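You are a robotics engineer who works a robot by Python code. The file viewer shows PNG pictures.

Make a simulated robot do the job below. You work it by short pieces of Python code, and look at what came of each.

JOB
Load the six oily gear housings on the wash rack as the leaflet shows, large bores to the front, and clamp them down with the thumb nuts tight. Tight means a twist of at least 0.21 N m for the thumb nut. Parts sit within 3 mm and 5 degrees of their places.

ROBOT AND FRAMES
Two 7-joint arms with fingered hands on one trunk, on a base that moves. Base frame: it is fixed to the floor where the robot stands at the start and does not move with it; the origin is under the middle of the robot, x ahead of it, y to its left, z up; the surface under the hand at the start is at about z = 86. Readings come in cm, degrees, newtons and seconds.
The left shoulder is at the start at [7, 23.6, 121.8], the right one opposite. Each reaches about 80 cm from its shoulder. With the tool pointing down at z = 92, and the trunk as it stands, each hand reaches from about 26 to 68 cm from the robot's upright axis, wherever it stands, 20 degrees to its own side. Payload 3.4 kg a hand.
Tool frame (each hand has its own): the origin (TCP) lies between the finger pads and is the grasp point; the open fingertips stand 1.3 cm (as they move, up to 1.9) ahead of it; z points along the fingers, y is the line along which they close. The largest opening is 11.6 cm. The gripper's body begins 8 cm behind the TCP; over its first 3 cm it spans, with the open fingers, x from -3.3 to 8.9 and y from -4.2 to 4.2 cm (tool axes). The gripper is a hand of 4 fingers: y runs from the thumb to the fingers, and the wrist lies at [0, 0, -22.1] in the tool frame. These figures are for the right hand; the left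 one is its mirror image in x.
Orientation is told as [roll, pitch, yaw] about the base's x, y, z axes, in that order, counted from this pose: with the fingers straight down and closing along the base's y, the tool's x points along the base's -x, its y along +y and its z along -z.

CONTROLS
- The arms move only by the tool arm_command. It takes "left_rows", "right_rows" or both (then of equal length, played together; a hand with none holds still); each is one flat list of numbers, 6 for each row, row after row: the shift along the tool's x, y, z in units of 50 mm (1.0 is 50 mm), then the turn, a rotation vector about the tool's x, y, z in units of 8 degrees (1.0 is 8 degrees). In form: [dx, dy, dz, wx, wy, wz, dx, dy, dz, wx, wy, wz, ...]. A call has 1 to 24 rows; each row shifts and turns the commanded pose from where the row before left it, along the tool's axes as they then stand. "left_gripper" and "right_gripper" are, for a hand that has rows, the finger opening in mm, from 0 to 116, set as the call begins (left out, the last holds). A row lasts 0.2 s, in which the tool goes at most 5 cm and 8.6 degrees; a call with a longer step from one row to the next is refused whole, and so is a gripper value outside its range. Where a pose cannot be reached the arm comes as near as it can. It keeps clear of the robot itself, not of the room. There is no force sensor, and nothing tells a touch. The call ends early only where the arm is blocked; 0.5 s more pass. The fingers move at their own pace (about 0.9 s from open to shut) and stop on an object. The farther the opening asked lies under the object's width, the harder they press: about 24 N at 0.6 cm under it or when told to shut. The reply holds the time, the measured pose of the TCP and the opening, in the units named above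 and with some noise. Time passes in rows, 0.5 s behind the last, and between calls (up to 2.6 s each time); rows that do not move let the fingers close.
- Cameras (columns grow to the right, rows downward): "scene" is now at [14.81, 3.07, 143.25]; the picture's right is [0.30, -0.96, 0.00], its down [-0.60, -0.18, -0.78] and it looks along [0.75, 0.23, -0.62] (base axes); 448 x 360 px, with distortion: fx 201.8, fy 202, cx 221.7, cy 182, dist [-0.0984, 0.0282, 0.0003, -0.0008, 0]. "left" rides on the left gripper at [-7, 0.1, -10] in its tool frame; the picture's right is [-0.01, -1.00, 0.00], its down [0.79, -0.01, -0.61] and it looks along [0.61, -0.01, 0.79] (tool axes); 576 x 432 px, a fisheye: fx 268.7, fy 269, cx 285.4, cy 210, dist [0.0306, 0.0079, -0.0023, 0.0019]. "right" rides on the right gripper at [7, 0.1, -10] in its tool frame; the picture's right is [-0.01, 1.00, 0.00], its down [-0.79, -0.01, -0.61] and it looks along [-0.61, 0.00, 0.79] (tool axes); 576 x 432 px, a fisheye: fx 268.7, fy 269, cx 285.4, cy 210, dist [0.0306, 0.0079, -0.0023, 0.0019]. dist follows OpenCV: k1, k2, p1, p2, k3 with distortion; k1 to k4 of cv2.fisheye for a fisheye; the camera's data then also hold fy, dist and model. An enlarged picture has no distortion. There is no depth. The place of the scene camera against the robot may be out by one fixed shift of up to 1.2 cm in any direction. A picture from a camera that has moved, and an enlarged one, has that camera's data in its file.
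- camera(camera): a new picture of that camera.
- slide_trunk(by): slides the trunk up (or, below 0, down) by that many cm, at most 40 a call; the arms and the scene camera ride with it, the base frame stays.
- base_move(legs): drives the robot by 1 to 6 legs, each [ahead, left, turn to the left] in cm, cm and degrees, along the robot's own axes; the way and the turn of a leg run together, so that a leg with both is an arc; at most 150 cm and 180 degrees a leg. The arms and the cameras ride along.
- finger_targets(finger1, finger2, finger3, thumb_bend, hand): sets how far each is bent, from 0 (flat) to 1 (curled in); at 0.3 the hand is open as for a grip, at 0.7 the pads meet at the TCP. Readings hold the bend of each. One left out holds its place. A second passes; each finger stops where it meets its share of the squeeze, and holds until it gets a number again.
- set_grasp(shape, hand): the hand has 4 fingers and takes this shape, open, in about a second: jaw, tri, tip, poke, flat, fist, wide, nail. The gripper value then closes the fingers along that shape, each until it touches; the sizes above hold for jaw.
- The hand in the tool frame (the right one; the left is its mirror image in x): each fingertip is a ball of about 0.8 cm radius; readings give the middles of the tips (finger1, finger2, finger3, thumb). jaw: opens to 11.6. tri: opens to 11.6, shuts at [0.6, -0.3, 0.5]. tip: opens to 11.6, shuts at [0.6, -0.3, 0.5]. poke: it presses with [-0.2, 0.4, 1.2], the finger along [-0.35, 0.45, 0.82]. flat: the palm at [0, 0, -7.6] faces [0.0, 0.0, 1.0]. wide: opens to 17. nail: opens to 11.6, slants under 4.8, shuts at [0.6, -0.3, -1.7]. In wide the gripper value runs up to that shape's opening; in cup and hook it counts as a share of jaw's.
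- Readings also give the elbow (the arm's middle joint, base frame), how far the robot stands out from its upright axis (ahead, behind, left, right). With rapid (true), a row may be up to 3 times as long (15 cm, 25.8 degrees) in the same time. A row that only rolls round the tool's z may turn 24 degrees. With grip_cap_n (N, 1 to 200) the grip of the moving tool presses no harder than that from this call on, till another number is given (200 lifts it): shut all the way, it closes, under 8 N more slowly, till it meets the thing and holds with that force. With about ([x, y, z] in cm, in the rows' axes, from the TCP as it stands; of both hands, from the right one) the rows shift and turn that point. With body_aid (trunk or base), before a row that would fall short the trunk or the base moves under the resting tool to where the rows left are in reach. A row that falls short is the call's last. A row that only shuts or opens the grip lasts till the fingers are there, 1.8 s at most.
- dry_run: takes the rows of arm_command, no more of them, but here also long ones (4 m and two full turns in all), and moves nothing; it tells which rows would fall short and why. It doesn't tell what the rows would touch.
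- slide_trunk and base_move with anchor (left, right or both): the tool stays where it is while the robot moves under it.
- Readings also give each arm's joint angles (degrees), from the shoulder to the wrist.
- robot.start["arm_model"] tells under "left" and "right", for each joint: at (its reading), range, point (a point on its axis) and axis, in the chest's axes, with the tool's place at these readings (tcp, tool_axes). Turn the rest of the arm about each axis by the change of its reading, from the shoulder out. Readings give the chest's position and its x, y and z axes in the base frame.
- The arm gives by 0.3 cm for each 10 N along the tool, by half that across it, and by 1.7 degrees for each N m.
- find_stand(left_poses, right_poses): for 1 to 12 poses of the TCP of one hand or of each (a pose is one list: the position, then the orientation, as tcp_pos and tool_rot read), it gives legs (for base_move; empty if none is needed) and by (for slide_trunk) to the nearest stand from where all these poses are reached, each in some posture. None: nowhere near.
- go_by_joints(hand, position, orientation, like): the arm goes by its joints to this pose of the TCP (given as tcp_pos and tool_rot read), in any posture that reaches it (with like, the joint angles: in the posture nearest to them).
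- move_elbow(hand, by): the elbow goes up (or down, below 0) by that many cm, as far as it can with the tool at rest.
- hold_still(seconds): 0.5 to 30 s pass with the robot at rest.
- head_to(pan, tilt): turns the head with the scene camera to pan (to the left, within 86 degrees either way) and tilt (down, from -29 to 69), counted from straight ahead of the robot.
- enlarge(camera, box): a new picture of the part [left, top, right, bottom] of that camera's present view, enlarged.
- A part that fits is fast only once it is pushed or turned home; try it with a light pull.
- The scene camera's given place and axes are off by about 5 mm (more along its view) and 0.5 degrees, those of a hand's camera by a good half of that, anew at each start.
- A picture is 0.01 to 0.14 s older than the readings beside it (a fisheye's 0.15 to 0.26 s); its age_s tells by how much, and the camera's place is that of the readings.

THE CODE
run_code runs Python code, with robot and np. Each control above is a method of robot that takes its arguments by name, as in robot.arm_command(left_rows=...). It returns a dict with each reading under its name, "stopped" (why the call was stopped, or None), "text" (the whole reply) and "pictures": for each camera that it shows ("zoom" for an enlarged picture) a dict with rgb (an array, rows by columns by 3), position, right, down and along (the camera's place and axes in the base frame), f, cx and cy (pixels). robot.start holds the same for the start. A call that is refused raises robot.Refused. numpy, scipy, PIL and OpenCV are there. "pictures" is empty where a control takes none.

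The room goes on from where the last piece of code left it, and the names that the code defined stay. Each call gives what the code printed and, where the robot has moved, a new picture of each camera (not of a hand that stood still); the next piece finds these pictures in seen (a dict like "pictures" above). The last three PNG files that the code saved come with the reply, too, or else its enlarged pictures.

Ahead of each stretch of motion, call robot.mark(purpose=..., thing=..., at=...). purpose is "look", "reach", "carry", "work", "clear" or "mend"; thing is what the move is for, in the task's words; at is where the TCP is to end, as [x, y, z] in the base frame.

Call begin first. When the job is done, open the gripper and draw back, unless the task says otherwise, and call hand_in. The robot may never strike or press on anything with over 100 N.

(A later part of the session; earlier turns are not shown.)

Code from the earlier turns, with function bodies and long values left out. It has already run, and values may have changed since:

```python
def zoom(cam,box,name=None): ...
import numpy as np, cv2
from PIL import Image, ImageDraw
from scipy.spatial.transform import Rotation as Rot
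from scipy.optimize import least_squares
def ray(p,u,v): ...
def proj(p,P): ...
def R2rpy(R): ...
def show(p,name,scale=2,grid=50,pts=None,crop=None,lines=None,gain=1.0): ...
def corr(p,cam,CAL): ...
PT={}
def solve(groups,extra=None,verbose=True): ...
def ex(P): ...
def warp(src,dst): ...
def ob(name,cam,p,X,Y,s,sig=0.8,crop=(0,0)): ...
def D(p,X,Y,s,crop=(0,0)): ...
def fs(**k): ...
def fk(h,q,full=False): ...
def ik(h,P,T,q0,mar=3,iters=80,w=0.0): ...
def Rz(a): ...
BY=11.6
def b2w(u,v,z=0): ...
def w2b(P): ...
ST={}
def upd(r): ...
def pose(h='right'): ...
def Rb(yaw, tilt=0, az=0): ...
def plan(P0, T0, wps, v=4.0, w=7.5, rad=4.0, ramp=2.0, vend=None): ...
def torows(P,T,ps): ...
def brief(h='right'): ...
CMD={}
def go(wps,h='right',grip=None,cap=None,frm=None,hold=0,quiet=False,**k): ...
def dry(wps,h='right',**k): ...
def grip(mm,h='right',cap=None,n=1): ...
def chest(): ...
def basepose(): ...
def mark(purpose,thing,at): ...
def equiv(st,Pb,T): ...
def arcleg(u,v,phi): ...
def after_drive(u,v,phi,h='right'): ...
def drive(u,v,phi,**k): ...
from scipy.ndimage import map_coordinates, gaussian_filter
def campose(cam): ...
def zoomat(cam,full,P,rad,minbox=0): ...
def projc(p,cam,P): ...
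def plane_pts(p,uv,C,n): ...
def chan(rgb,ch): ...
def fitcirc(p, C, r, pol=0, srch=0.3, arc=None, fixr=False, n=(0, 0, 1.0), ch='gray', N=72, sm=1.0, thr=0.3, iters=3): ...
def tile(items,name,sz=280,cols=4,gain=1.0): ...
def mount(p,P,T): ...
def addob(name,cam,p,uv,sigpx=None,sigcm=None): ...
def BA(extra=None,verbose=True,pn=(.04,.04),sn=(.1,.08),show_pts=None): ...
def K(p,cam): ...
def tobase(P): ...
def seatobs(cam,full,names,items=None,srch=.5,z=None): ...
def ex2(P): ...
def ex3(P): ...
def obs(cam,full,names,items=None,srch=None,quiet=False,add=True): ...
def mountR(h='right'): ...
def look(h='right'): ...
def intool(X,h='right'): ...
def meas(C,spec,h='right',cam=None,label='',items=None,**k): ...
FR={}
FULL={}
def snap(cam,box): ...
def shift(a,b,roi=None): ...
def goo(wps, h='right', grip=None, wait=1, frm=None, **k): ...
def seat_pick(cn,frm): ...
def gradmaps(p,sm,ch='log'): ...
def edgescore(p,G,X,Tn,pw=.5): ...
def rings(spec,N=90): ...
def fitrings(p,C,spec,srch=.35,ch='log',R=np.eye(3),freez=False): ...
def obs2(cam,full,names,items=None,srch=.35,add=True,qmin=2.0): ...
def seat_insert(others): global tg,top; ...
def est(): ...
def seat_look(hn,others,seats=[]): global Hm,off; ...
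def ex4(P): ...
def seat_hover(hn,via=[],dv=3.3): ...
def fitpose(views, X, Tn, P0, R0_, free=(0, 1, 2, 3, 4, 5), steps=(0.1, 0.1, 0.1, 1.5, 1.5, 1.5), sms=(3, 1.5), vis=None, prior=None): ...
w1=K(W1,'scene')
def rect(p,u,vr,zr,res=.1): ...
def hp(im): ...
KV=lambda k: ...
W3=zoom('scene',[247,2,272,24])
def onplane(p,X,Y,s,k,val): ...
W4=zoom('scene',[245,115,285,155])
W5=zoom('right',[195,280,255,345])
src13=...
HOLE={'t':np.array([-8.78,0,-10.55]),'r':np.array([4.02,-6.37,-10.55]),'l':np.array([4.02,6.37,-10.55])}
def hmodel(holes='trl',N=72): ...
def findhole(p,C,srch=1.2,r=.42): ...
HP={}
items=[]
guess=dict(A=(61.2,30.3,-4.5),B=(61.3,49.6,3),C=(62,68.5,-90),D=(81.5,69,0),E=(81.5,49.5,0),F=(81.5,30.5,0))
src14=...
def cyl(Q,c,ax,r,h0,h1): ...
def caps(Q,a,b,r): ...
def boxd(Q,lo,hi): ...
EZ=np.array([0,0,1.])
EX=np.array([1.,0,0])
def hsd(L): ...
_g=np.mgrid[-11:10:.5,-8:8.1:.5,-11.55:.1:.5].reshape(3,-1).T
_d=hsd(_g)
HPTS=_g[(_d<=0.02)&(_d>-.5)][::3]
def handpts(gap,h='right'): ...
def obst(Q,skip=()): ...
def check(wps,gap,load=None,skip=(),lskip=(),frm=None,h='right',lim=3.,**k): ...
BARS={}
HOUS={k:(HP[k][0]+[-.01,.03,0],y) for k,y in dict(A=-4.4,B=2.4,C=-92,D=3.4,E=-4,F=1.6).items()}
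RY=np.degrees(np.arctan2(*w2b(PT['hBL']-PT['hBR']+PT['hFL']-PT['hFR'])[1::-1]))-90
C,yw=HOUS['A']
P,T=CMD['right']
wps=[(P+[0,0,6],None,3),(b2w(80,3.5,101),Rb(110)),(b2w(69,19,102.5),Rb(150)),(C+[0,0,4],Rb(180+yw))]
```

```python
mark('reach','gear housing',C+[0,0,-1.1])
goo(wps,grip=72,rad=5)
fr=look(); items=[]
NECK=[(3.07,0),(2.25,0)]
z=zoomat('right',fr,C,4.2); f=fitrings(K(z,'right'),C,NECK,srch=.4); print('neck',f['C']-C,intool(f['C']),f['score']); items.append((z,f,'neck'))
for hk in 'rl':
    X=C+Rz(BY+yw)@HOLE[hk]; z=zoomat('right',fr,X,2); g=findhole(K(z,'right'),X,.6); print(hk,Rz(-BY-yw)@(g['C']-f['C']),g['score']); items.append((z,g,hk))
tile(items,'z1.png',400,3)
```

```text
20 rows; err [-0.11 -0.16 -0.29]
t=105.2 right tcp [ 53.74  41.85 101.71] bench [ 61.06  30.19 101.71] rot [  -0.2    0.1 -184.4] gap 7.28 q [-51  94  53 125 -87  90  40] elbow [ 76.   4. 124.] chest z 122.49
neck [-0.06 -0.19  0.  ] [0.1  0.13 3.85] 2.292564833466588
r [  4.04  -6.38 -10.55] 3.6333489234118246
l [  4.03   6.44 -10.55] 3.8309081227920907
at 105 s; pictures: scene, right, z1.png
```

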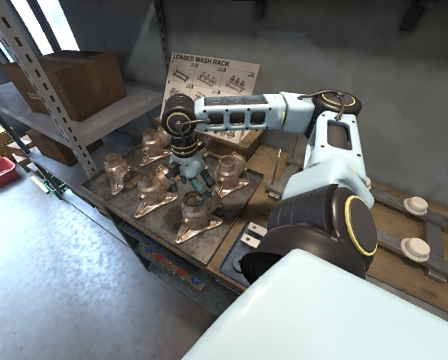

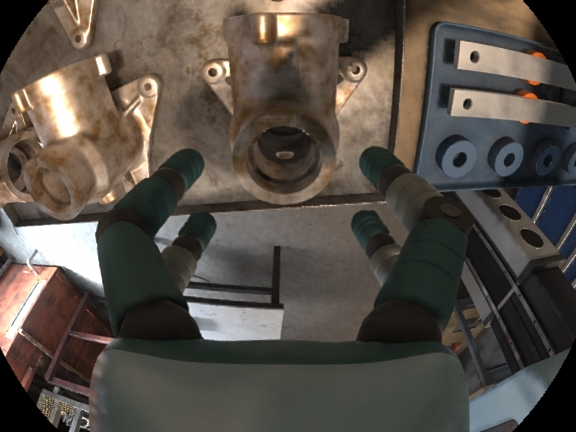

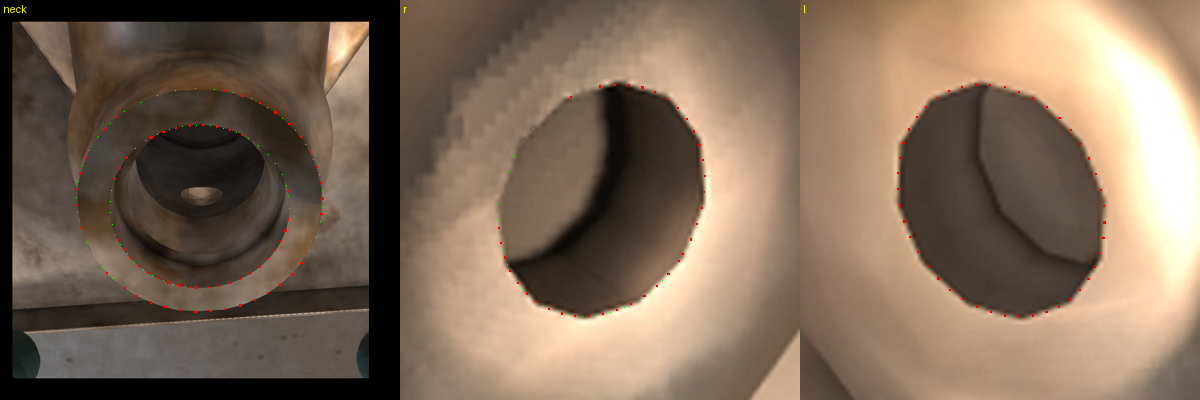

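```python
HOLE['r']=np.array([4.03,-6.4,-10.55]); HOLE['l']=np.array([4.03,6.4,-10.55])
CEN_T=np.array([-.15,.05,0])
def hpose(C,R,items=None,label='',srch=.4,holes='rl'):
    # pose of a housing from the hand camera: neck ring and the two side holes
    full=FULL['right']; z=zoomat('right',full,C,4.2); zc=K(z,'right'); f=fitrings(zc,C,NECK,srch=srch,R=R,freez=True); O=[]
    if items is not None: items.append((z,f,label+'neck'))
    for hk in holes:
        X=f['C']+R@HOLE[hk]; zz=zoomat('right',full,X,max(2,srch*3)); g=fitrings(K(zz,'right'),X,[(.42,0)],srch=max(.7,srch*2),R=R); O.append((K(zz,'right'),g['uv'],HOLE[hk],g['score']))
        if items is not None: items.append((zz,g,label+hk))
    G_=gradmaps(zc,1.3); Xn,Tn=rings(NECK)
    def res(x):
        c=f['C']+x[:3]; Rr=Rot.from_rotvec(np.radians(x[3:])).as_matrix()@R; o=zc['position']; d=(f['C']-o); L=np.linalg.norm(d); d/=L
        r=list(np.cross(c-o,d)/.015)+[((c-o)@d-L)/.06]
        for p,uv,Xh,sc in O:
            o,d=ray(p,*uv); r+=list(np.cross(c+Rr@Xh-o,d)/(.015 if sc>2 else .5))
        return np.r_[r,x[3:]/[8,8,20]]
    s=least_squares(res,np.zeros(6)); c=f['C']+s.x[:3]; Rr=Rot.from_rotvec(np.radians(s.x[3:])).as_matrix()@R
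    P,T=FR['right']; Rt=T.T@Rr; e=Rot.from_matrix(Rt@np.diag([1.,-1,-1])).as_rotvec(degrees=True)
    print(label,'top in tool',intool(c),'foot in tool',intool(c+Rr@[0,0,-11.55]),'turn in tool',e,'world yaw %.1f'%(np.degrees(np.arctan2(Rr[1,0],Rr[0,0]))-BY),'tilt',np.degrees(Rr[:2,2]),'cost %.1f'%s.cost,'scores',np.round([f['score']]+[o[3] for o in O],1))
    return c,Rr
c,Rr=hpose(C,Rz(BY+yw)); yw2=np.degrees(np.arctan2(Rr[1,0],Rr[0,0]))-BY; Tg=Rb(180+yw2)
tg=f['C']+[0,0,-1.15]-Tg@CEN_T
mark('reach','gear housing',tg)
go([(tg,Tg)],frm=(FR['right'][0],CMD['right'][1]),v=2.5)
grip(0,cap=200)
look(); c0,R0h=hpose(f['C'],Rz(BY+yw2),label='gripped')
mark('carry','gear housing',tobase(PT['hBL'])+[0,0,11.2])
go([(CMD['right'][0]+[0,0,1.5],None)],frm=CMD['right'],v=.7,ramp=1.5)
look(); items=[]; c1,R1h=hpose(c0+[0,0,1.3],R0h,items,label='lifted',srch=.6); tile(items,'z1.png',400,3)
```

```text
top in tool [0.11 0.13 3.84] foot in tool [ 0.1   0.15 15.39] turn in tool [-0.1  -0.05 -0.08] world yaw -4.4 tilt [-0.01 -0.12] cost 0.3 scores [2.3 3.6 3.8]
5 rows; err [ 0.17 -0.04 -0.03]
t=106.5 right tcp [54.11 41.85 96.82] bench [61.42 30.11 96.82] rot [   0.1    0.1 -184.4] gap 7.28 q [-53  95  45 124 -92  82  40] elbow [ 76.   4. 124.] chest z 122.74
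gap 4.28 bend [0.56, 0.54, 0.54, 0.56] tips [[1.91, 2.75, 0.42], [-1.96, 3.15, 0.4], [-1.89, -3.11, 0.32], [2.03, -2.54, 0.29]]
gripped top in tool [-0.4   0.05 -1.18] foot in tool [-0.4   0.02 10.37] turn in tool [ 0.12 -0.   -0.12] world yaw -4.3 tilt [0.09 0.02] cost 0.1 scores [2.8 3.2 3.6]
4 rows; err [ 0.15 -0.01 -0.05]
t=110.4 right tcp [54.09 41.88 98.3 ] bench [61.41 30.15 98.3 ] rot [   0.1   -0.1 -184.5] gap 4.22 q [-51  94  46 124 -91  84  40] elbow [ 76.   4. 124.] chest z 122.79
lifted top in tool [-0.47  0.05 -1.13] foot in tool [-0.49  0.01 10.42] turn in tool [ 0.2  -0.07 -0.04] world yaw -4.3 tilt [ 0.25 -0.23] cost 0.0 scores [2.7 3.3 4.1]
at 110 s; pictures: scene, right, z1.png
```

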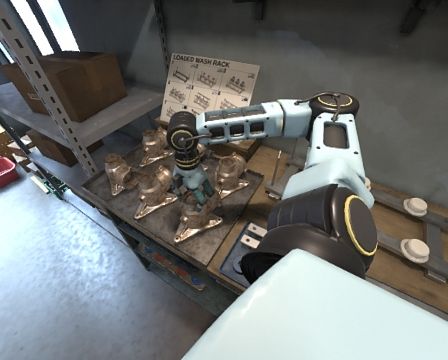

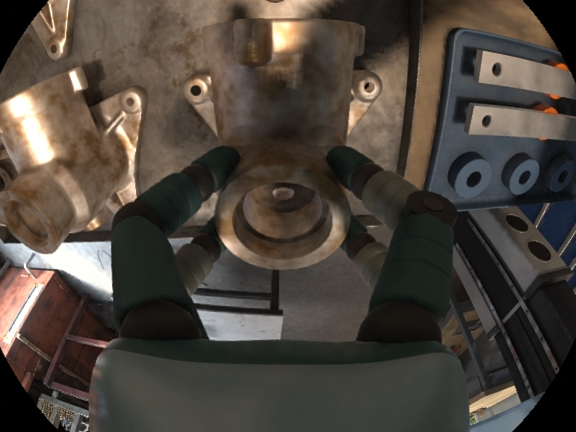

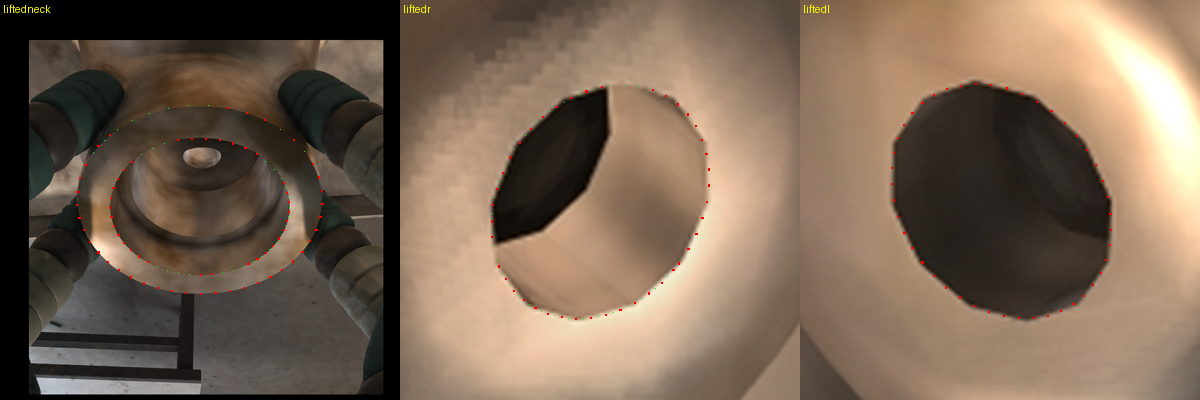

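```python
look(); c1,R1h=hpose(c1,R1h,label='again'); print(ST['time'])
def loadpts(c,R): P,T=FR['right']; return (HPTS@R.T+c-P)@T
LD=loadpts(c1,R1h); Ht=intool(c1); HRt=FR['right'][1].T@R1h
hA=HOUS.pop('A')
def place_pose(hn,dz=0,du=0,dv=0):
    Rw=Rz(BY+RY+180); T=Rw@HRt.T
    return tobase(PT[hn])+[0,0,.8+11.55+dz]+b2w(du,dv,0)-T@Ht,T
P,T=CMD['right']; zc_=104.6
pp,Tp=place_pose('hBL',3.6,du=-1.5)
wps=[(np.r_[P[:2],zc_],None,2.5),(b2w(72,17,zc_),Rb(120)),(b2w(77,3,zc_),Rb(35)),(b2w(86,2.2,zc_),Tp),(pp,Tp,3)]
print(w2b(pp)); check(wps,4.2,LD,rad=5); r=dry(wps+[place_pose('hBL',-.3)],rad=5)
```

```text
again top in tool [-0.47  0.06 -1.13] foot in tool [-0.49  0.01 10.42] turn in tool [ 0.21 -0.06 -0.04] world yaw -4.4 tilt [ 0.24 -0.24] cost 0.1 scores [2.8 3.3 4.1]
110.4
[103.57   2.93 104.23]
clearance: {'load-seatFL': (1.4, [93.0, 2.0, 104.0]), 'load-seatBL': (1.1, [104.0, 3.0, 104.0]), 'load-F': (2.4, [61.0, 30.0, 99.0]), 'load-wall': (2.0, [104.0, 3.0, 104.0]), 'load-rim': (0.3, [61.0, 30.0, 99.0])}
36 rows: every row is in reach
right fingertips at the last pose, as now bent (base frame): [[100.1, 26.7, 100.1], [103.9, 27.3, 100.1], [104.5, 21.2, 100.1], [100.6, 21.3, 100.2]]
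at 110 s; pictures: scene, 346_zoom.png, 347_zoom.png, 348_zoom.png
```

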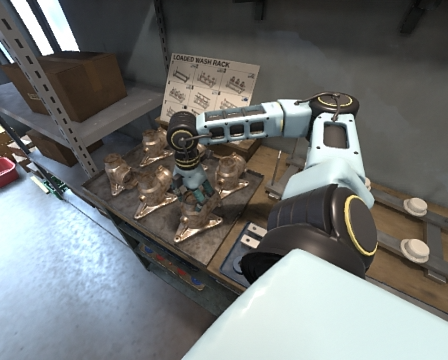

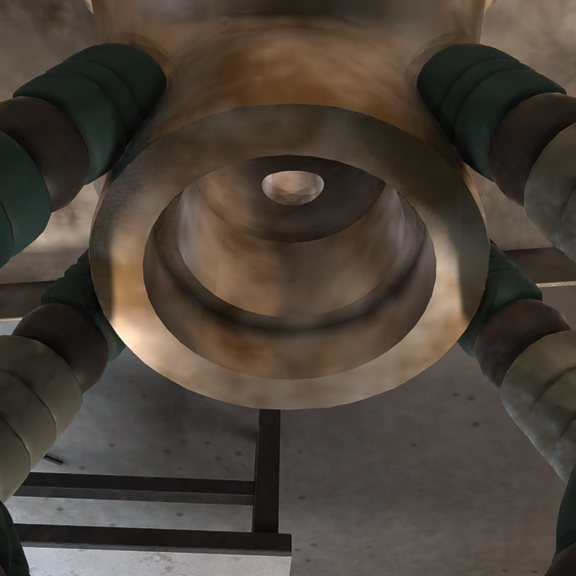

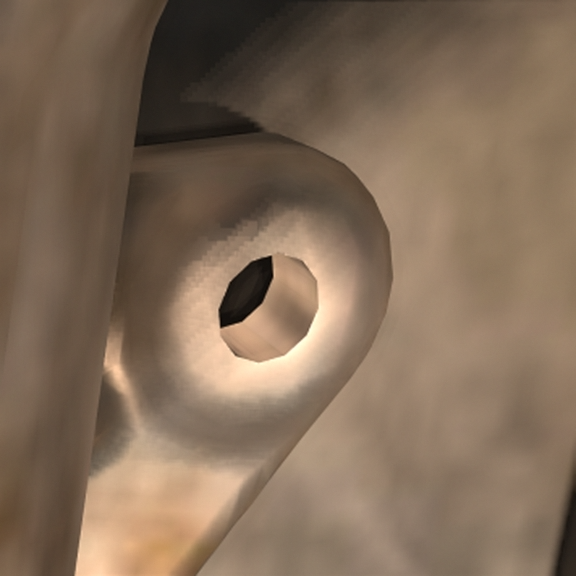

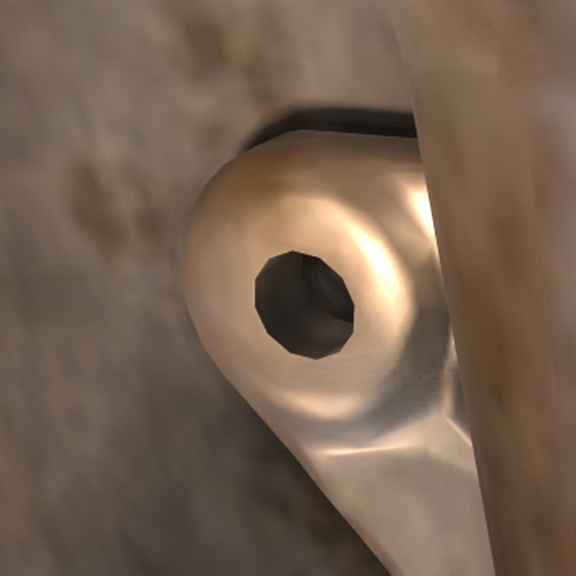

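```python
def hlook(label='',items=None,srch=.5):
    global Ht,HRt,c1,R1h
    look(); P,T=FR['right']; c1,R1h=hpose(P+T@Ht,T@HRt,items,label=label,srch=srch); Ht=intool(c1); HRt=T.T@R1h
mark('carry','gear housing',place_pose('hBL')[0])
go(wps[:3],frm=CMD['right'],rad=5,w=8.2)
hlook('mid')
if Ht[2]<-.8 and abs(Ht[0])<.8:
    go(wps[3:],frm=CMD['right'],rad=5)
    items=[]; hlook('hover',items)
    obs('right',FULL['right'],['cBM','cFL'],items)
    fsn=campose('scene'); FULL['scene']=fsn
    tile(items,'z1.png',280)
```

```text
22 rows; err [ 0.16 -0.04 -0.17]
t=115.6 right tcp [ 74.98  18.38 104.43] bench [ 77.14   2.93 104.43] rot [ 0.3 -0.4 35.2] gap 4.13 q [-66  28  95 134 -95 115 122] elbow [ 64. -22. 114.] chest z 122.77
mid top in tool [-0.52  0.03 -1.11] foot in tool [-0.66  0.01 10.44] turn in tool [ 0.11 -0.66 -0.03] world yaw -144.8 tilt [-0.64 -0.97] cost 0.0 scores [2.6 3.4 2.1]
14 rows; err [ 0.23 -0.06  0.12]
t=119.9 right tcp [101.1   23.64 104.35] bench [103.79   2.83 104.35] rot [ 0.4  0.  -5.9] gap 3.98 q [ -51   69   91   52 -125  109  118] elbow [ 75.  -6. 119.] chest z 122.65
hover top in tool [-0.59  0.03 -1.05] foot in tool [-0.81  0.05 10.5 ] turn in tool [-0.09 -1.1  -0.19] world yaw -185.7 tilt [-1.05 -0.63] cost 0.0 scores [1.8 2.8 1.9]
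right cBM ok  [ 0.09 -0.16  0.  ] 2.27 0.008 0.78
cFL out of view
at 120 s; pictures: scene, right, z1.png
```

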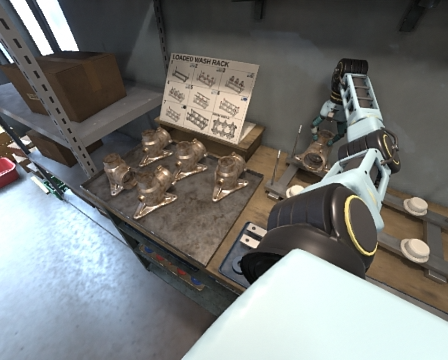

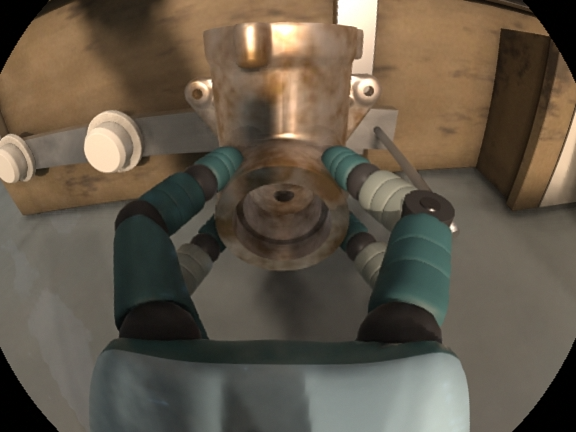

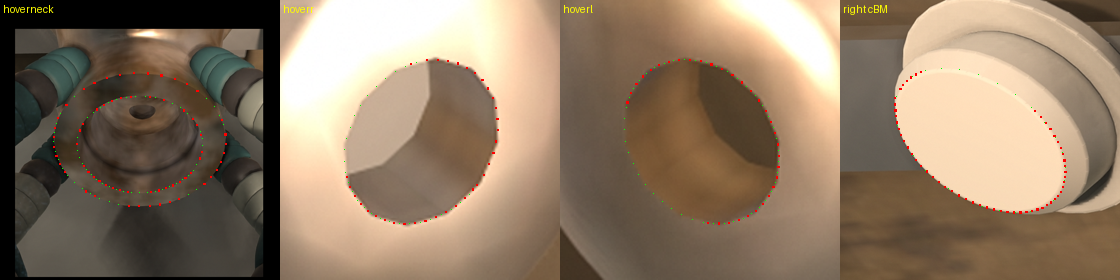

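```python
def hplace(hn,corr_=(0,0,0),press=.2):
    global tg
    tg,Tp=place_pose(hn); tg=tg+corr_
    mark('carry','gear housing',tg)
    go([(tg+[0,0,3.2],Tp,2),(tg+[0,0,2.4],Tp,.8),(tg+[0,0,-press],Tp,.8)],frm=(FR['right'][0],FR['right'][1]),rad=.6,ramp=1.5)
    items=[]; hlook('placed',items); print('top vs plan',c1-(tobase(PT[hn])+[0,0,12.35]))
    fsn=campose('scene'); FULL['scene']=fsn
    z=zoomat('scene',fsn,tobase(PT[hn])+[0,0,5],11); Image.fromarray(z['rgb']).resize((896,716),Image.BICUBIC).save('z2.png')
    return items
items=hplace('hBL',(.05,-.1,0)); obs('right',FULL['right'],['cBM'],items,add=False); tile(items,'z1.png',280)
```

```text
7 rows; err [-1.22 -0.04  2.57]
t=121.7 right tcp [101.03  23.87 103.09] bench [103.77   3.07 103.09] rot [-0.1  0.2 -5.6] gap 4.15 q [ -47   74   86   40 -127  105  114] elbow [ 76.  -4. 118.] chest z 121.73
placed top in tool [-0.64 -0.04 -1.3 ] foot in tool [-0.44 -0.23 10.25] turn in tool [0.98 0.97 2.96] world yaw -188.6 tilt [1.1  1.16] cost 1.3 scores [1.9 2.7 0.9]
top vs plan [-1.06 -0.16  2.71]
right cBM ok  [ 0.02 -0.06  0.  ] 2.265 0.007 0.81
at 122 s; pictures: scene, right, left, z2.png, z1.png
```

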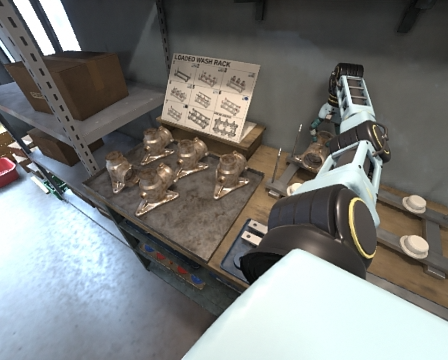

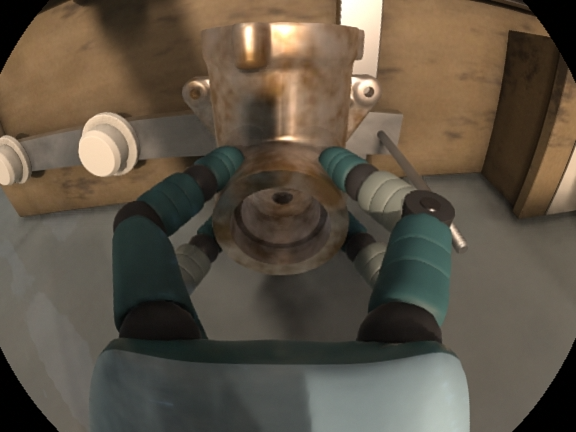

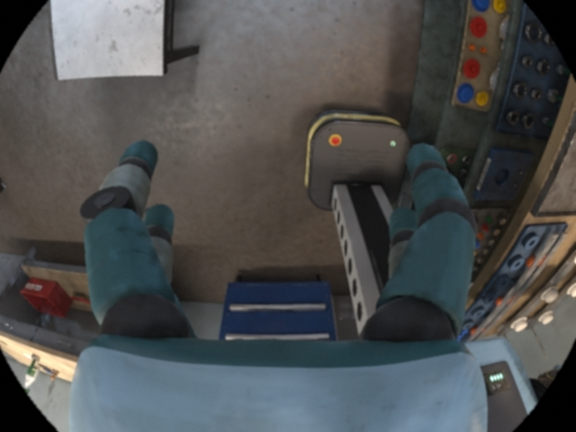

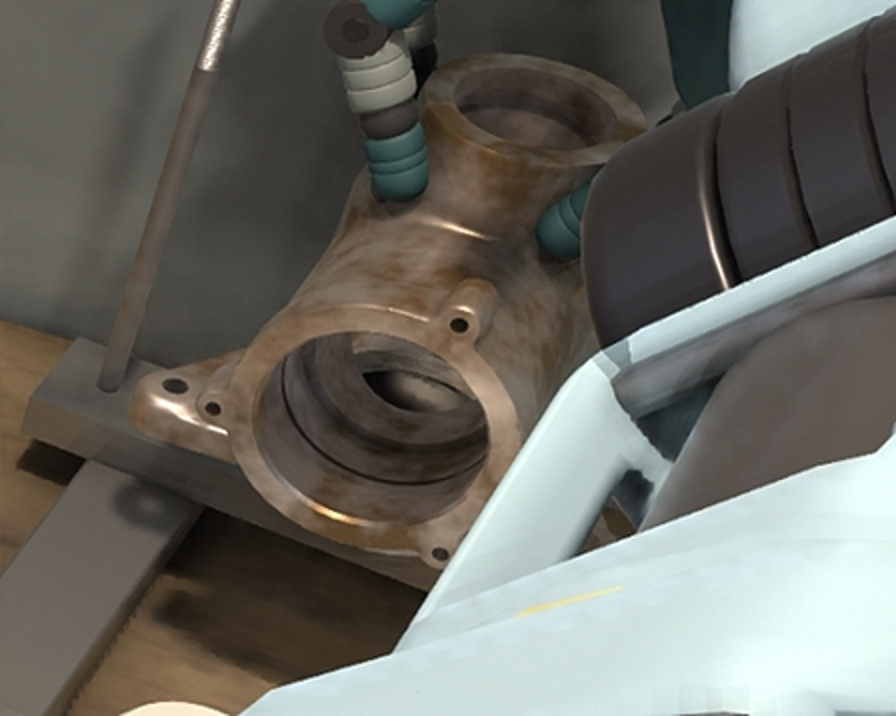

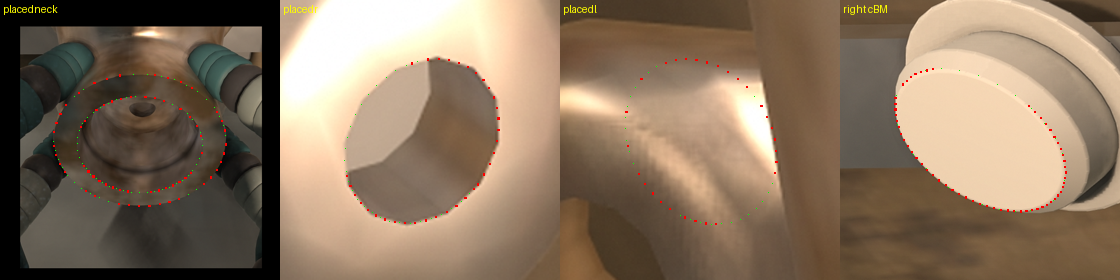

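```python
print(ST['text'])
print(w2b(tg),w2b(c1),w2b(c1+R1h@[-10,0,-11]))
z=zoom('right',[200,230,370,345]); show(z,'z1.png',1.6,gain=1.6)
```

```text
time: 121.7
left_tcp_pos: [-14.08, 40.19, 112.1]
left_tool_rot: [-0.4, 0.1, 99.5]
left_finger_gap: 11.59
left_shape: jaw
left_bend: [0.3, 0.3, 0.3, 0.3]
left_fingertips: [[-1.86, 6.68, 0.42], [1.81, 6.59, 0.53], [1.82, -6.57, 0.46], [-1.83, -6.55, 0.5]]
left_joint angles: [85.8, 59.5, -62.0, 96.7, -89.3, 114.6, -53.1]
left_elbow: [-23.22, 14.17, 121.94]
right_tcp_pos: [101.03, 23.87, 103.09]
right_tool_rot: [-0.1, 0.2, 6.0]
right_finger_gap: 4.15
right_shape: jaw
right_bend: [0.6, 0.55, 0.53, 0.57]
right_fingertips: [[1.85, 2.29, 0.35], [-1.96, 3.15, 0.4], [-1.86, -3.28, 0.47], [1.96, -2.44, 0.31]]
right_joint angles: [-46.8, 74.3, 85.8, 40.4, -126.6, 105.3, 113.8]
right_elbow: [75.08, 11.5, 118.47]
right joints allow a turn about the tool's z of: [60.0, -280.0]
trunk travel left (down, up): [-72.5, 21.5]
robot x, y, heading: [25.7, -0.93, 99.7]
stands out: [56.4, 26.3, 54.3, 82.8]
chest position: [24.72, -0.95, 121.73]
chest axes: [[-0.1639, 0.9865, 0.0003], [-0.9864, -0.1639, -0.0104], [-0.0102, -0.002, 0.9999]]
head pan, tilt: [-58.0, 44.9]
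[104.97   2.86 100.72] [104.48   3.   104.47] [114.11   1.32  93.27]
at 122 s; pictures: z1.png
```

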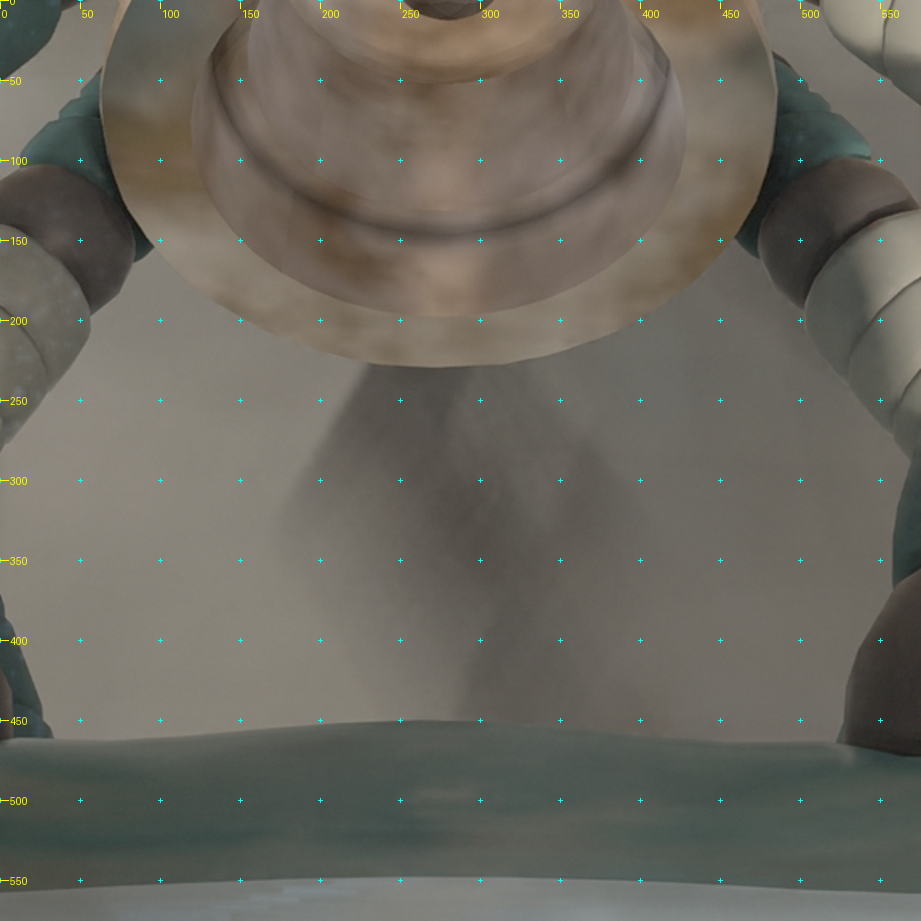

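```python
P,T=CMD['right']
mark('mend','gear housing',P+b2w(-1.6,0,3.7))
go([(P+b2w(-1.6,0,3.7),None)],frm=CMD['right'],v=1.5,ramp=1)
print(ST['chest position'],ST['chest axes'])
items=[]; hlook('eased',items,srch=.5); obs('right',FULL['right'],['cBM'],items); tile(items,'z1.png',280)
print(w2b(c1),w2b(c1+R1h@[-10,0,-11]))
fsn=campose('scene'); FULL['scene']=fsn
a=zoom('right',[0,200,130,400]); b=zoom('scene',[340,40,448,190])
show(a,'z2.png',1.6,gain=1.3); show(b,'z3.png',2,gain=1.3); WA,WB=a,b
```

```text
4 rows; err [-0.03 -0.14  0.06]
t=123.0 right tcp [100.66  23.45 104.28] bench [103.32   2.73 104.28] rot [-0.3  1.  -5.8] gap 4.09 q [ -48   70   91   51 -129  112  117] elbow [ 75.  -6. 118.] chest z 121.71
[26.12, -0.39, 121.71] [[-0.164, 0.9865, -0.0018], [-0.9865, -0.164, 0.0026], [0.0023, 0.0022, 1.0]]
eased top in tool [-0.65 -0.   -1.42] foot in tool [-0.77 -0.07 10.13] turn in tool [ 0.31 -0.62  0.4 ] world yaw -186.3 tilt [0.25 0.59] cost 0.0 scores [1.5 2.6 1.4]
right cBM ok  [ 0.13 -0.34  0.  ] 2.286 0.008 0.85
[104.08   2.66 105.68] [113.95   1.47  94.62]
at 123 s; pictures: scene, right, left, z1.png, z2.png, z3.png
```

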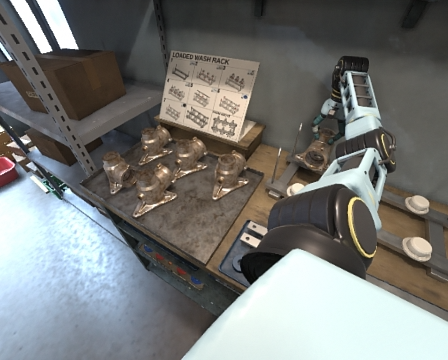

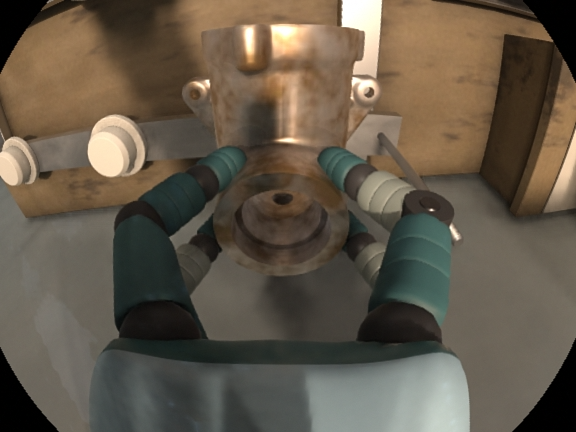

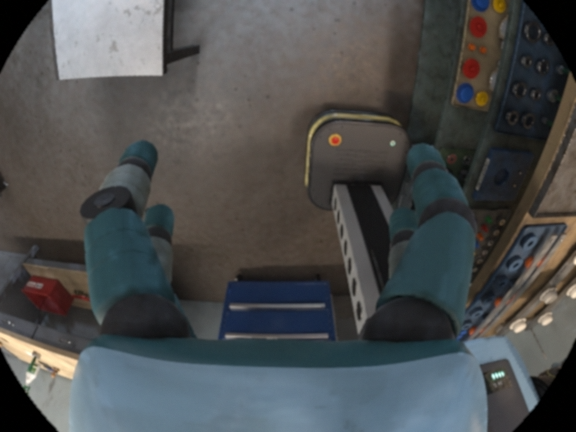

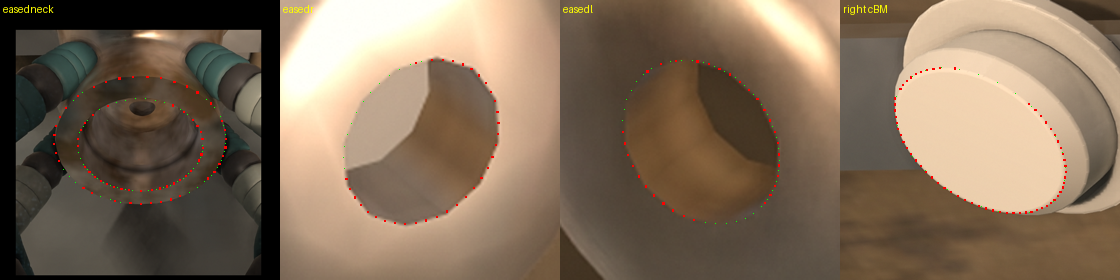

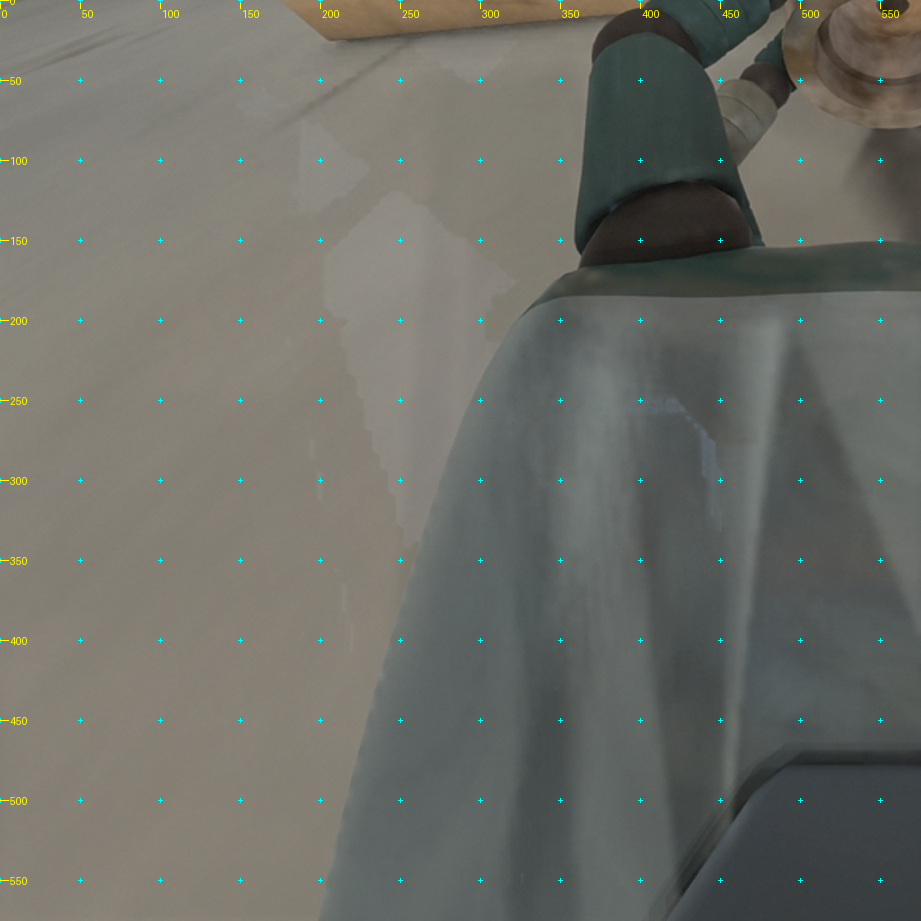

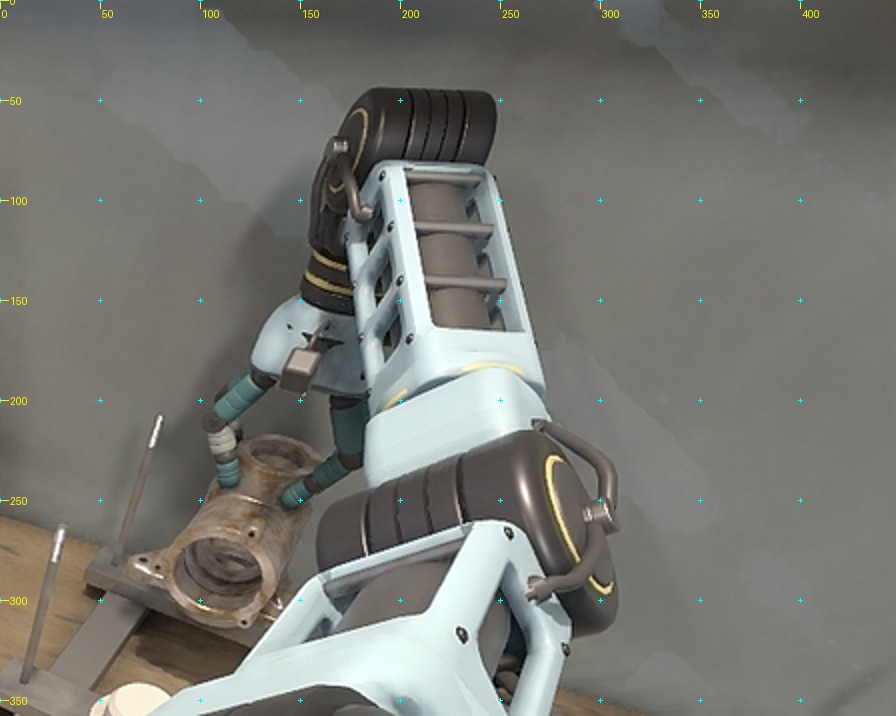

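```python
b=zoom('scene',[405,115,448,185]); bc=K(b,'scene'); ac=K(WA,'right')
def ft(im):
    a=im.astype(float); g=np.log(a[...,2]+1)-np.log(a[...,0]+1); return gaussian_filter(g,2)-gaussian_filter(g,14)
vr,zr=(-34,-12),(98,114)
for u in np.arange(112.5,118.1,.25):
    A=rect(ac,u,vr,zr); B=rect(bc,u,vr,zr)
    ok=lambda I:(I.min(2)>60)&(np.abs(I[...,2].astype(int)-I[...,0])<22)&(I.max(2)<150)
    m=cv2.erode((ok(A)&ok(B)).astype(np.uint8),np.ones((31,31)))>0
    print(u,m.sum(),round(np.corrcoef(ft(A)[m],ft(B)[m])[0,1],3),end=' | ')
A=rect(ac,115,vr,zr); B=rect(bc,115,vr,zr)
im=np.hstack([ft(A),ft(B)]); Image.fromarray(np.clip(128+im*4000,0,255).astype(np.uint8)).resize((1100,400)).save('z1.png')
Image.fromarray(np.hstack([A,B])).resize((1100,400)).save('z2.png')
```

```text
112.5 17339 0.186 | 112.75 17333 0.289 | 113.0 17471 0.404 | 113.25 17805 0.521 | 113.5 17752 0.652 | 113.75 18017 0.766 | 114.0 18150 0.859 | 114.25 18251 0.887 | 114.5 18301 0.809 | 114.75 18317 0.652 | 115.0 18331 0.472 | 115.25 18366 0.313 | 115.5 18384 0.19 | 115.75 18449 0.105 | 116.0 18319 0.041 | 116.25 18300 0.009 | 116.5 18112 0.007 | 116.75 18040 0.004 | 117.0 17824 0.03 | 117.25 17705 0.04 | 117.5 17515 0.065 | 117.75 17377 0.083 | 118.0 17155 0.082 |
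at 123 s; pictures: z1.png, z2.png
```

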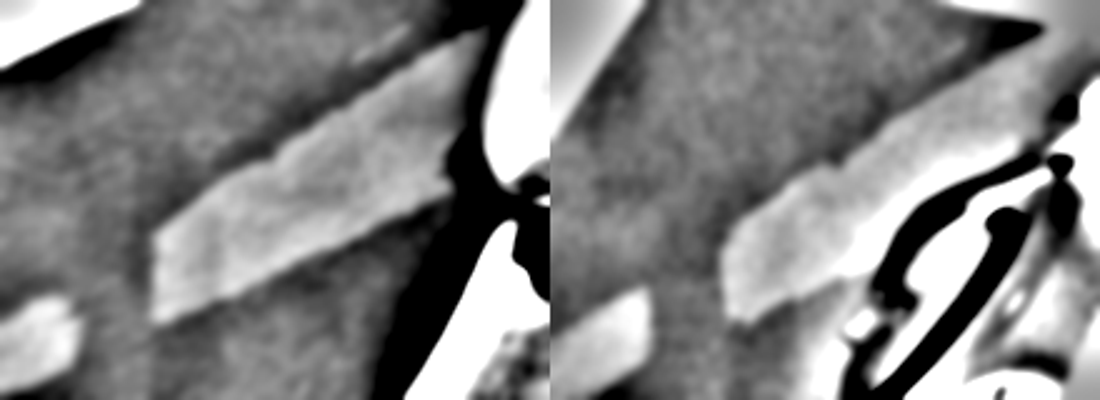

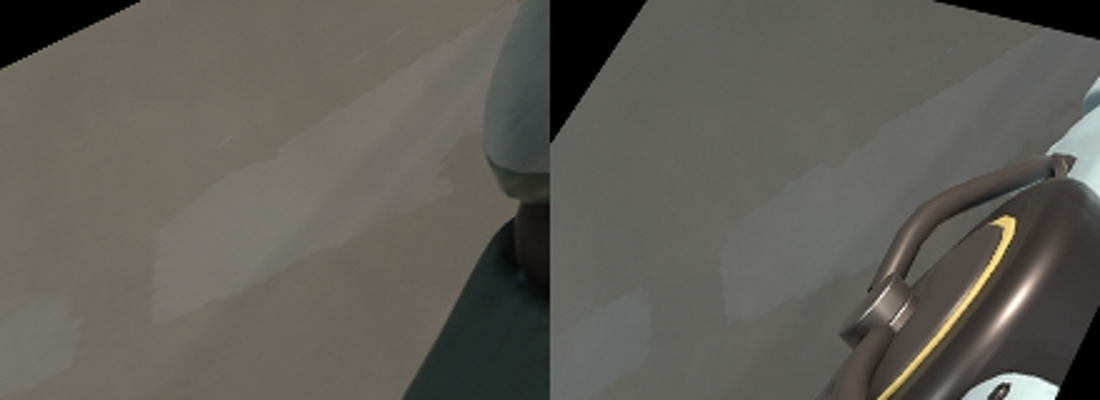

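```python
src=open('geo.py').read().replace("d['wall']=116-B[:,0]","d['wall']=114.25-B[:,0]"); open('geo.py','w').write(src)
_keep=(dict(ST),dict(CMD)); exec(src); ST.update(_keep[0]); CMD.update(_keep[1])
HOLE['r']=np.array([4.03,-6.4,-10.55]); HOLE['l']=np.array([4.03,6.4,-10.55])
LD=loadpts(c1,R1h)
pp,Tp=place_pose('hBM',3.4,du=-.3)
wps=[(CMD['right'][0]+b2w(-1.2,-5,0),Tp),(pp,Tp)]
check(wps,4.1,LD,frm=FR['right'])
mark('carry','gear housing',place_pose('hBM')[0])
go(wps,frm=CMD['right'],v=3.5)
items=[]; hlook('hover',items); PT['cBL']=PT['hBL']+[0,0,3.25]; PT['cBR']=PT['hBR']+[0,0,3.25]
o=obs('right',FULL['right'],['cBL','cBR'],items); tile(items,'z1.png',240,5)
print('foot',w2b(c1+R1h@[0,0,-11.55]),'seat',w2b(PT['hBM']))
```

```text
clearance: {'load-seatBL': (1.4, [102.0, -4.0, 104.0]), 'load-seatBM': (1.0, [103.0, -15.0, 104.0]), 'load-wall': (0.4, [103.0, 2.0, 104.0])}
8 rows; err [ 0.   -0.11 -0.09]
t=125.8 right tcp [103.73   5.45 103.66] bench [102.71 -15.52 103.66] rot [ 0.   0.6 -5.2] gap 4.04 q [ -65   59  117   42 -137  110   92] elbow [ 73. -12. 118.] chest z 121.75
hover top in tool [-0.79  0.   -1.25] foot in tool [-0.68 -0.1  10.29] turn in tool [0.49 0.54 1.17] world yaw -186.5 tilt [1.05 0.6 ] cost 0.4 scores [1.6 3.1 0.9]
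right cBL ok  [-0.   -0.15  0.  ] 2.255 0.006 0.76
right cBR ok  [ 0.03 -0.22  0.  ] 2.259 0.011 0.81
foot [103.31 -15.75  93.4 ] seat [103.69 -15.49  89.41]
at 126 s; pictures: scene, right, z1.png
```

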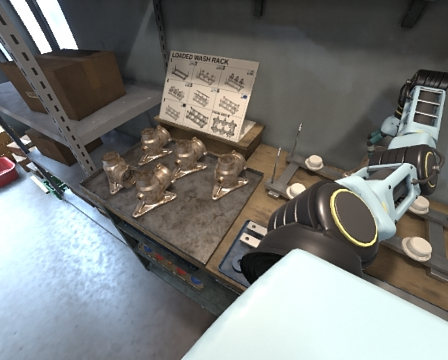

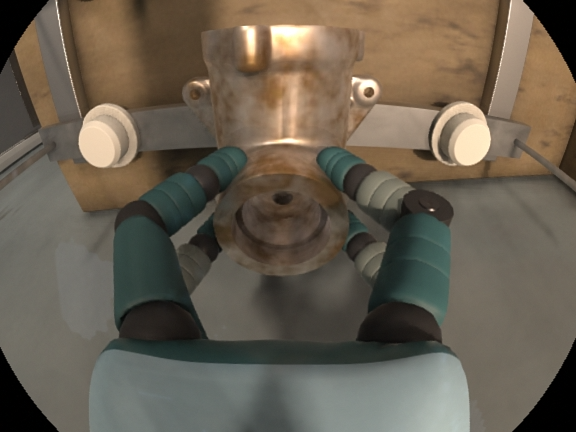

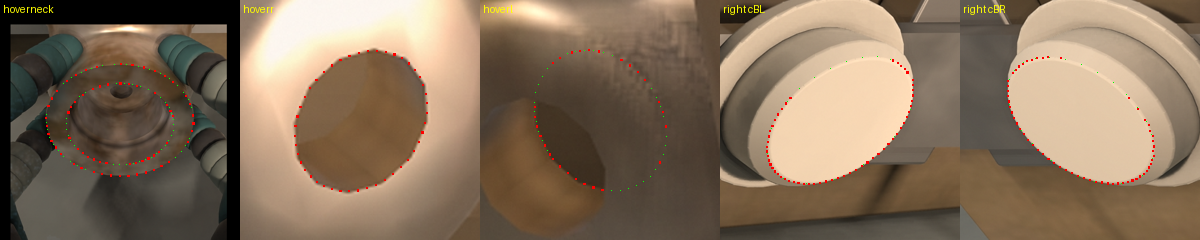

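```python
src15='''
def gradmaps(p,sm,ch='log'):
    a=p['rgb'].astype(float); out=[]
    for g in (60*np.log(a.mean(2)+8),110*(np.log(a[...,0]+8)-np.log(a[...,2]+8))):
        gy,gx=np.gradient(gaussian_filter(g,sm)); out.append((gx,gy))
    return out
def edgescore(p,G,X,Tn,pw=.5):
    q=proj(p,X); t=proj(p,X+Tn*.01)-q; t/=np.maximum(np.linalg.norm(t,axis=1),1e-9)[:,None]; c=[q[:,1]-.5,q[:,0]-.5]; s=0
    for Gx,Gy in G:
        gx=map_coordinates(Gx,c,order=1); gy=map_coordinates(Gy,c,order=1)
        s=s+np.maximum(np.abs(gx*t[:,1]-gy*t[:,0])-.7*np.abs(gx*t[:,0]+gy*t[:,1]),0)**2
    return s**(pw/2)
'''
open('geo.py','a').write(src15); exec(src15)
def hpose(C,R,items=None,label='',srch=.4,holes='rl'):
    full=FULL['right']; z=zoomat('right',full,C,4.2); zc=K(z,'right'); f=fitrings(zc,C,NECK,srch=srch,R=R,freez=True); O=[]
    if items is not None: items.append((z,f,label+'neck'))
    for hk in holes:
        X=f['C']+R@HOLE[hk]; zz=zoomat('right',full,X,2); g=fitrings(K(zz,'right'),X,[(.42,0)],srch=.3,R=R)
        if g['score']<1.8:
            g2=fitrings(K(zz,'right'),X,[(.42,0)],srch=.8,R=R); g3=fitrings(K(zz,'right'),g2['C'],[(.42,0)],srch=.2,R=R); g=max([g,g2,g3],key=lambda a:a['score'])
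        O.append((K(zz,'right'),g['uv'],HOLE[hk],g['score']))
        if items is not None: items.append((zz,g,label+hk))
    def res(x):
        c=f['C']+x[:3]; Rr=Rot.from_rotvec(np.radians(x[3:])).as_matrix()@R; o=zc['position']; d=(f['C']-o); L=np.linalg.norm(d); d/=L
        r=list(np.cross(c-o,d)/.015)+[((c-o)@d-L)/.06]
        for p,uv,Xh,sc in O:
            o,d=ray(p,*uv); r+=list(np.cross(c+Rr@Xh-o,d)/(.015 if sc>1.4 else .5))
        return np.r_[r,x[3:]/[8,8,20]]
    s=least_squares(res,np.zeros(6)); c=f['C']+s.x[:3]; Rr=Rot.from_rotvec(np.radians(s.x[3:])).as_matrix()@R
    P,T=FR['right']; Rt=T.T@Rr; e=Rot.from_matrix(Rt@np.diag([1.,-1,-1])).as_rotvec(degrees=True)
    print(label,'top in tool',intool(c),'foot in tool',intool(c+Rr@[0,0,-11.55]),'turn in tool',e,'world yaw %.1f'%(np.degrees(np.arctan2(Rr[1,0],Rr[0,0]))-BY),'tilt',np.degrees(Rr[:2,2]),'cost %.1f'%s.cost,'scores',np.round([f['score']]+[o[3] for o in O],1))
    return c,Rr
items=[]; hlook('hover',items); tile(items,'z1.png',300)
print('foot',w2b(c1+R1h@[0,0,-11.55]))
```

```text
hover top in tool [-0.73  0.   -1.33] foot in tool [-0.79 -0.05 10.22] turn in tool [ 0.23 -0.29  0.24] world yaw -185.5 tilt [0.24 0.25] cost 0.1 scores [2.1 3.4 2.2]
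foot [103.42 -15.71  93.48]
at 126 s; pictures: z1.png
```

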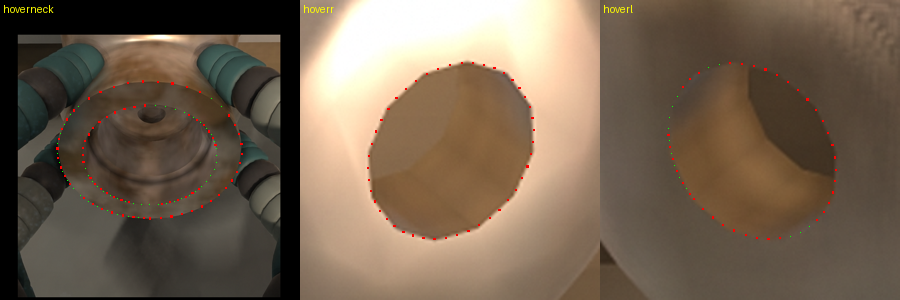

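```python
def hplace(hn,corr_=(0,0,0),press=.15):
    global tg
    tg,Tp=place_pose(hn); tg=tg+corr_
    mark('carry','gear housing',tg)
    go([(tg+[0,0,3.0],Tp,1.5),(tg+[0,0,1.6],Tp,.8)],frm=FR['right'],rad=.4,ramp=1.2)
    e=pose()[0]-CMD['right'][0]
    if e[2]>.45: print('NOT ENTERED',e); return False
    go([(tg+[0,0,-press],Tp,.8)],frm=CMD['right'],ramp=1.2); return True
def hcheck(hn,seats):
    items=[]; hlook('placed',items); o=obs('right',FULL['right'],seats,items,add=False)
    d=np.mean([o[n][1]['C']-tobase(PT[n]) for n in o],0) if o else np.zeros(3)
    print('top vs plan',c1-d-(tobase(PT[hn])+[0,0,12.35]),'chest',ST['chest axes'][2]); tile(items,'z1.png',240,5)
    fsn=campose('scene'); FULL['scene']=fsn
    z=zoomat('scene',fsn,tobase(PT[hn])+[0,0,5],11); Image.fromarray(z['rgb']).resize((896,716),Image.BICUBIC).save('z2.png')
ok=hplace('hBM',(.015,-.185,0)); hcheck('hBM',['cBL','cBR'])
```

```text
4 rows; err [-0.09  0.   -0.03]
t=126.9 right tcp [103.87   5.42 102.  ] bench [102.84 -15.58 102.  ] rot [ 0.3  0.3 -5.4] gap 4.04 q [ -63   58  114   43 -136  108   93] elbow [ 73. -12. 117.] chest z 121.75
4 rows; err [-0.2   0.01  0.52]
t=128.0 right tcp [103.76   5.43 100.8 ] bench [102.73 -15.54 100.8 ] rot [ 0.3  0.  -5.3] gap 4.04 q [ -61   57  112   42 -136  106   93] elbow [ 73. -12. 117.] chest z 121.77
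placed top in tool [-0.76  0.   -1.33] foot in tool [-0.82 -0.06 10.21] turn in tool [ 0.31 -0.31  0.21] world yaw -185.5 tilt [-0.3   0.04] cost 0.1 scores [2.2 3.6 2.4]
right cBL ok  [ 0.09 -0.16  0.  ] 2.264 0.007 0.72
right cBR ok  [ 0.11 -0.32  0.  ] 2.268 0.012 0.75
top vs plan [-0.17  0.05  0.51] chest [0.0007, 0.0007, 1.0]
at 128 s; pictures: scene, right, z1.png, z2.png
```

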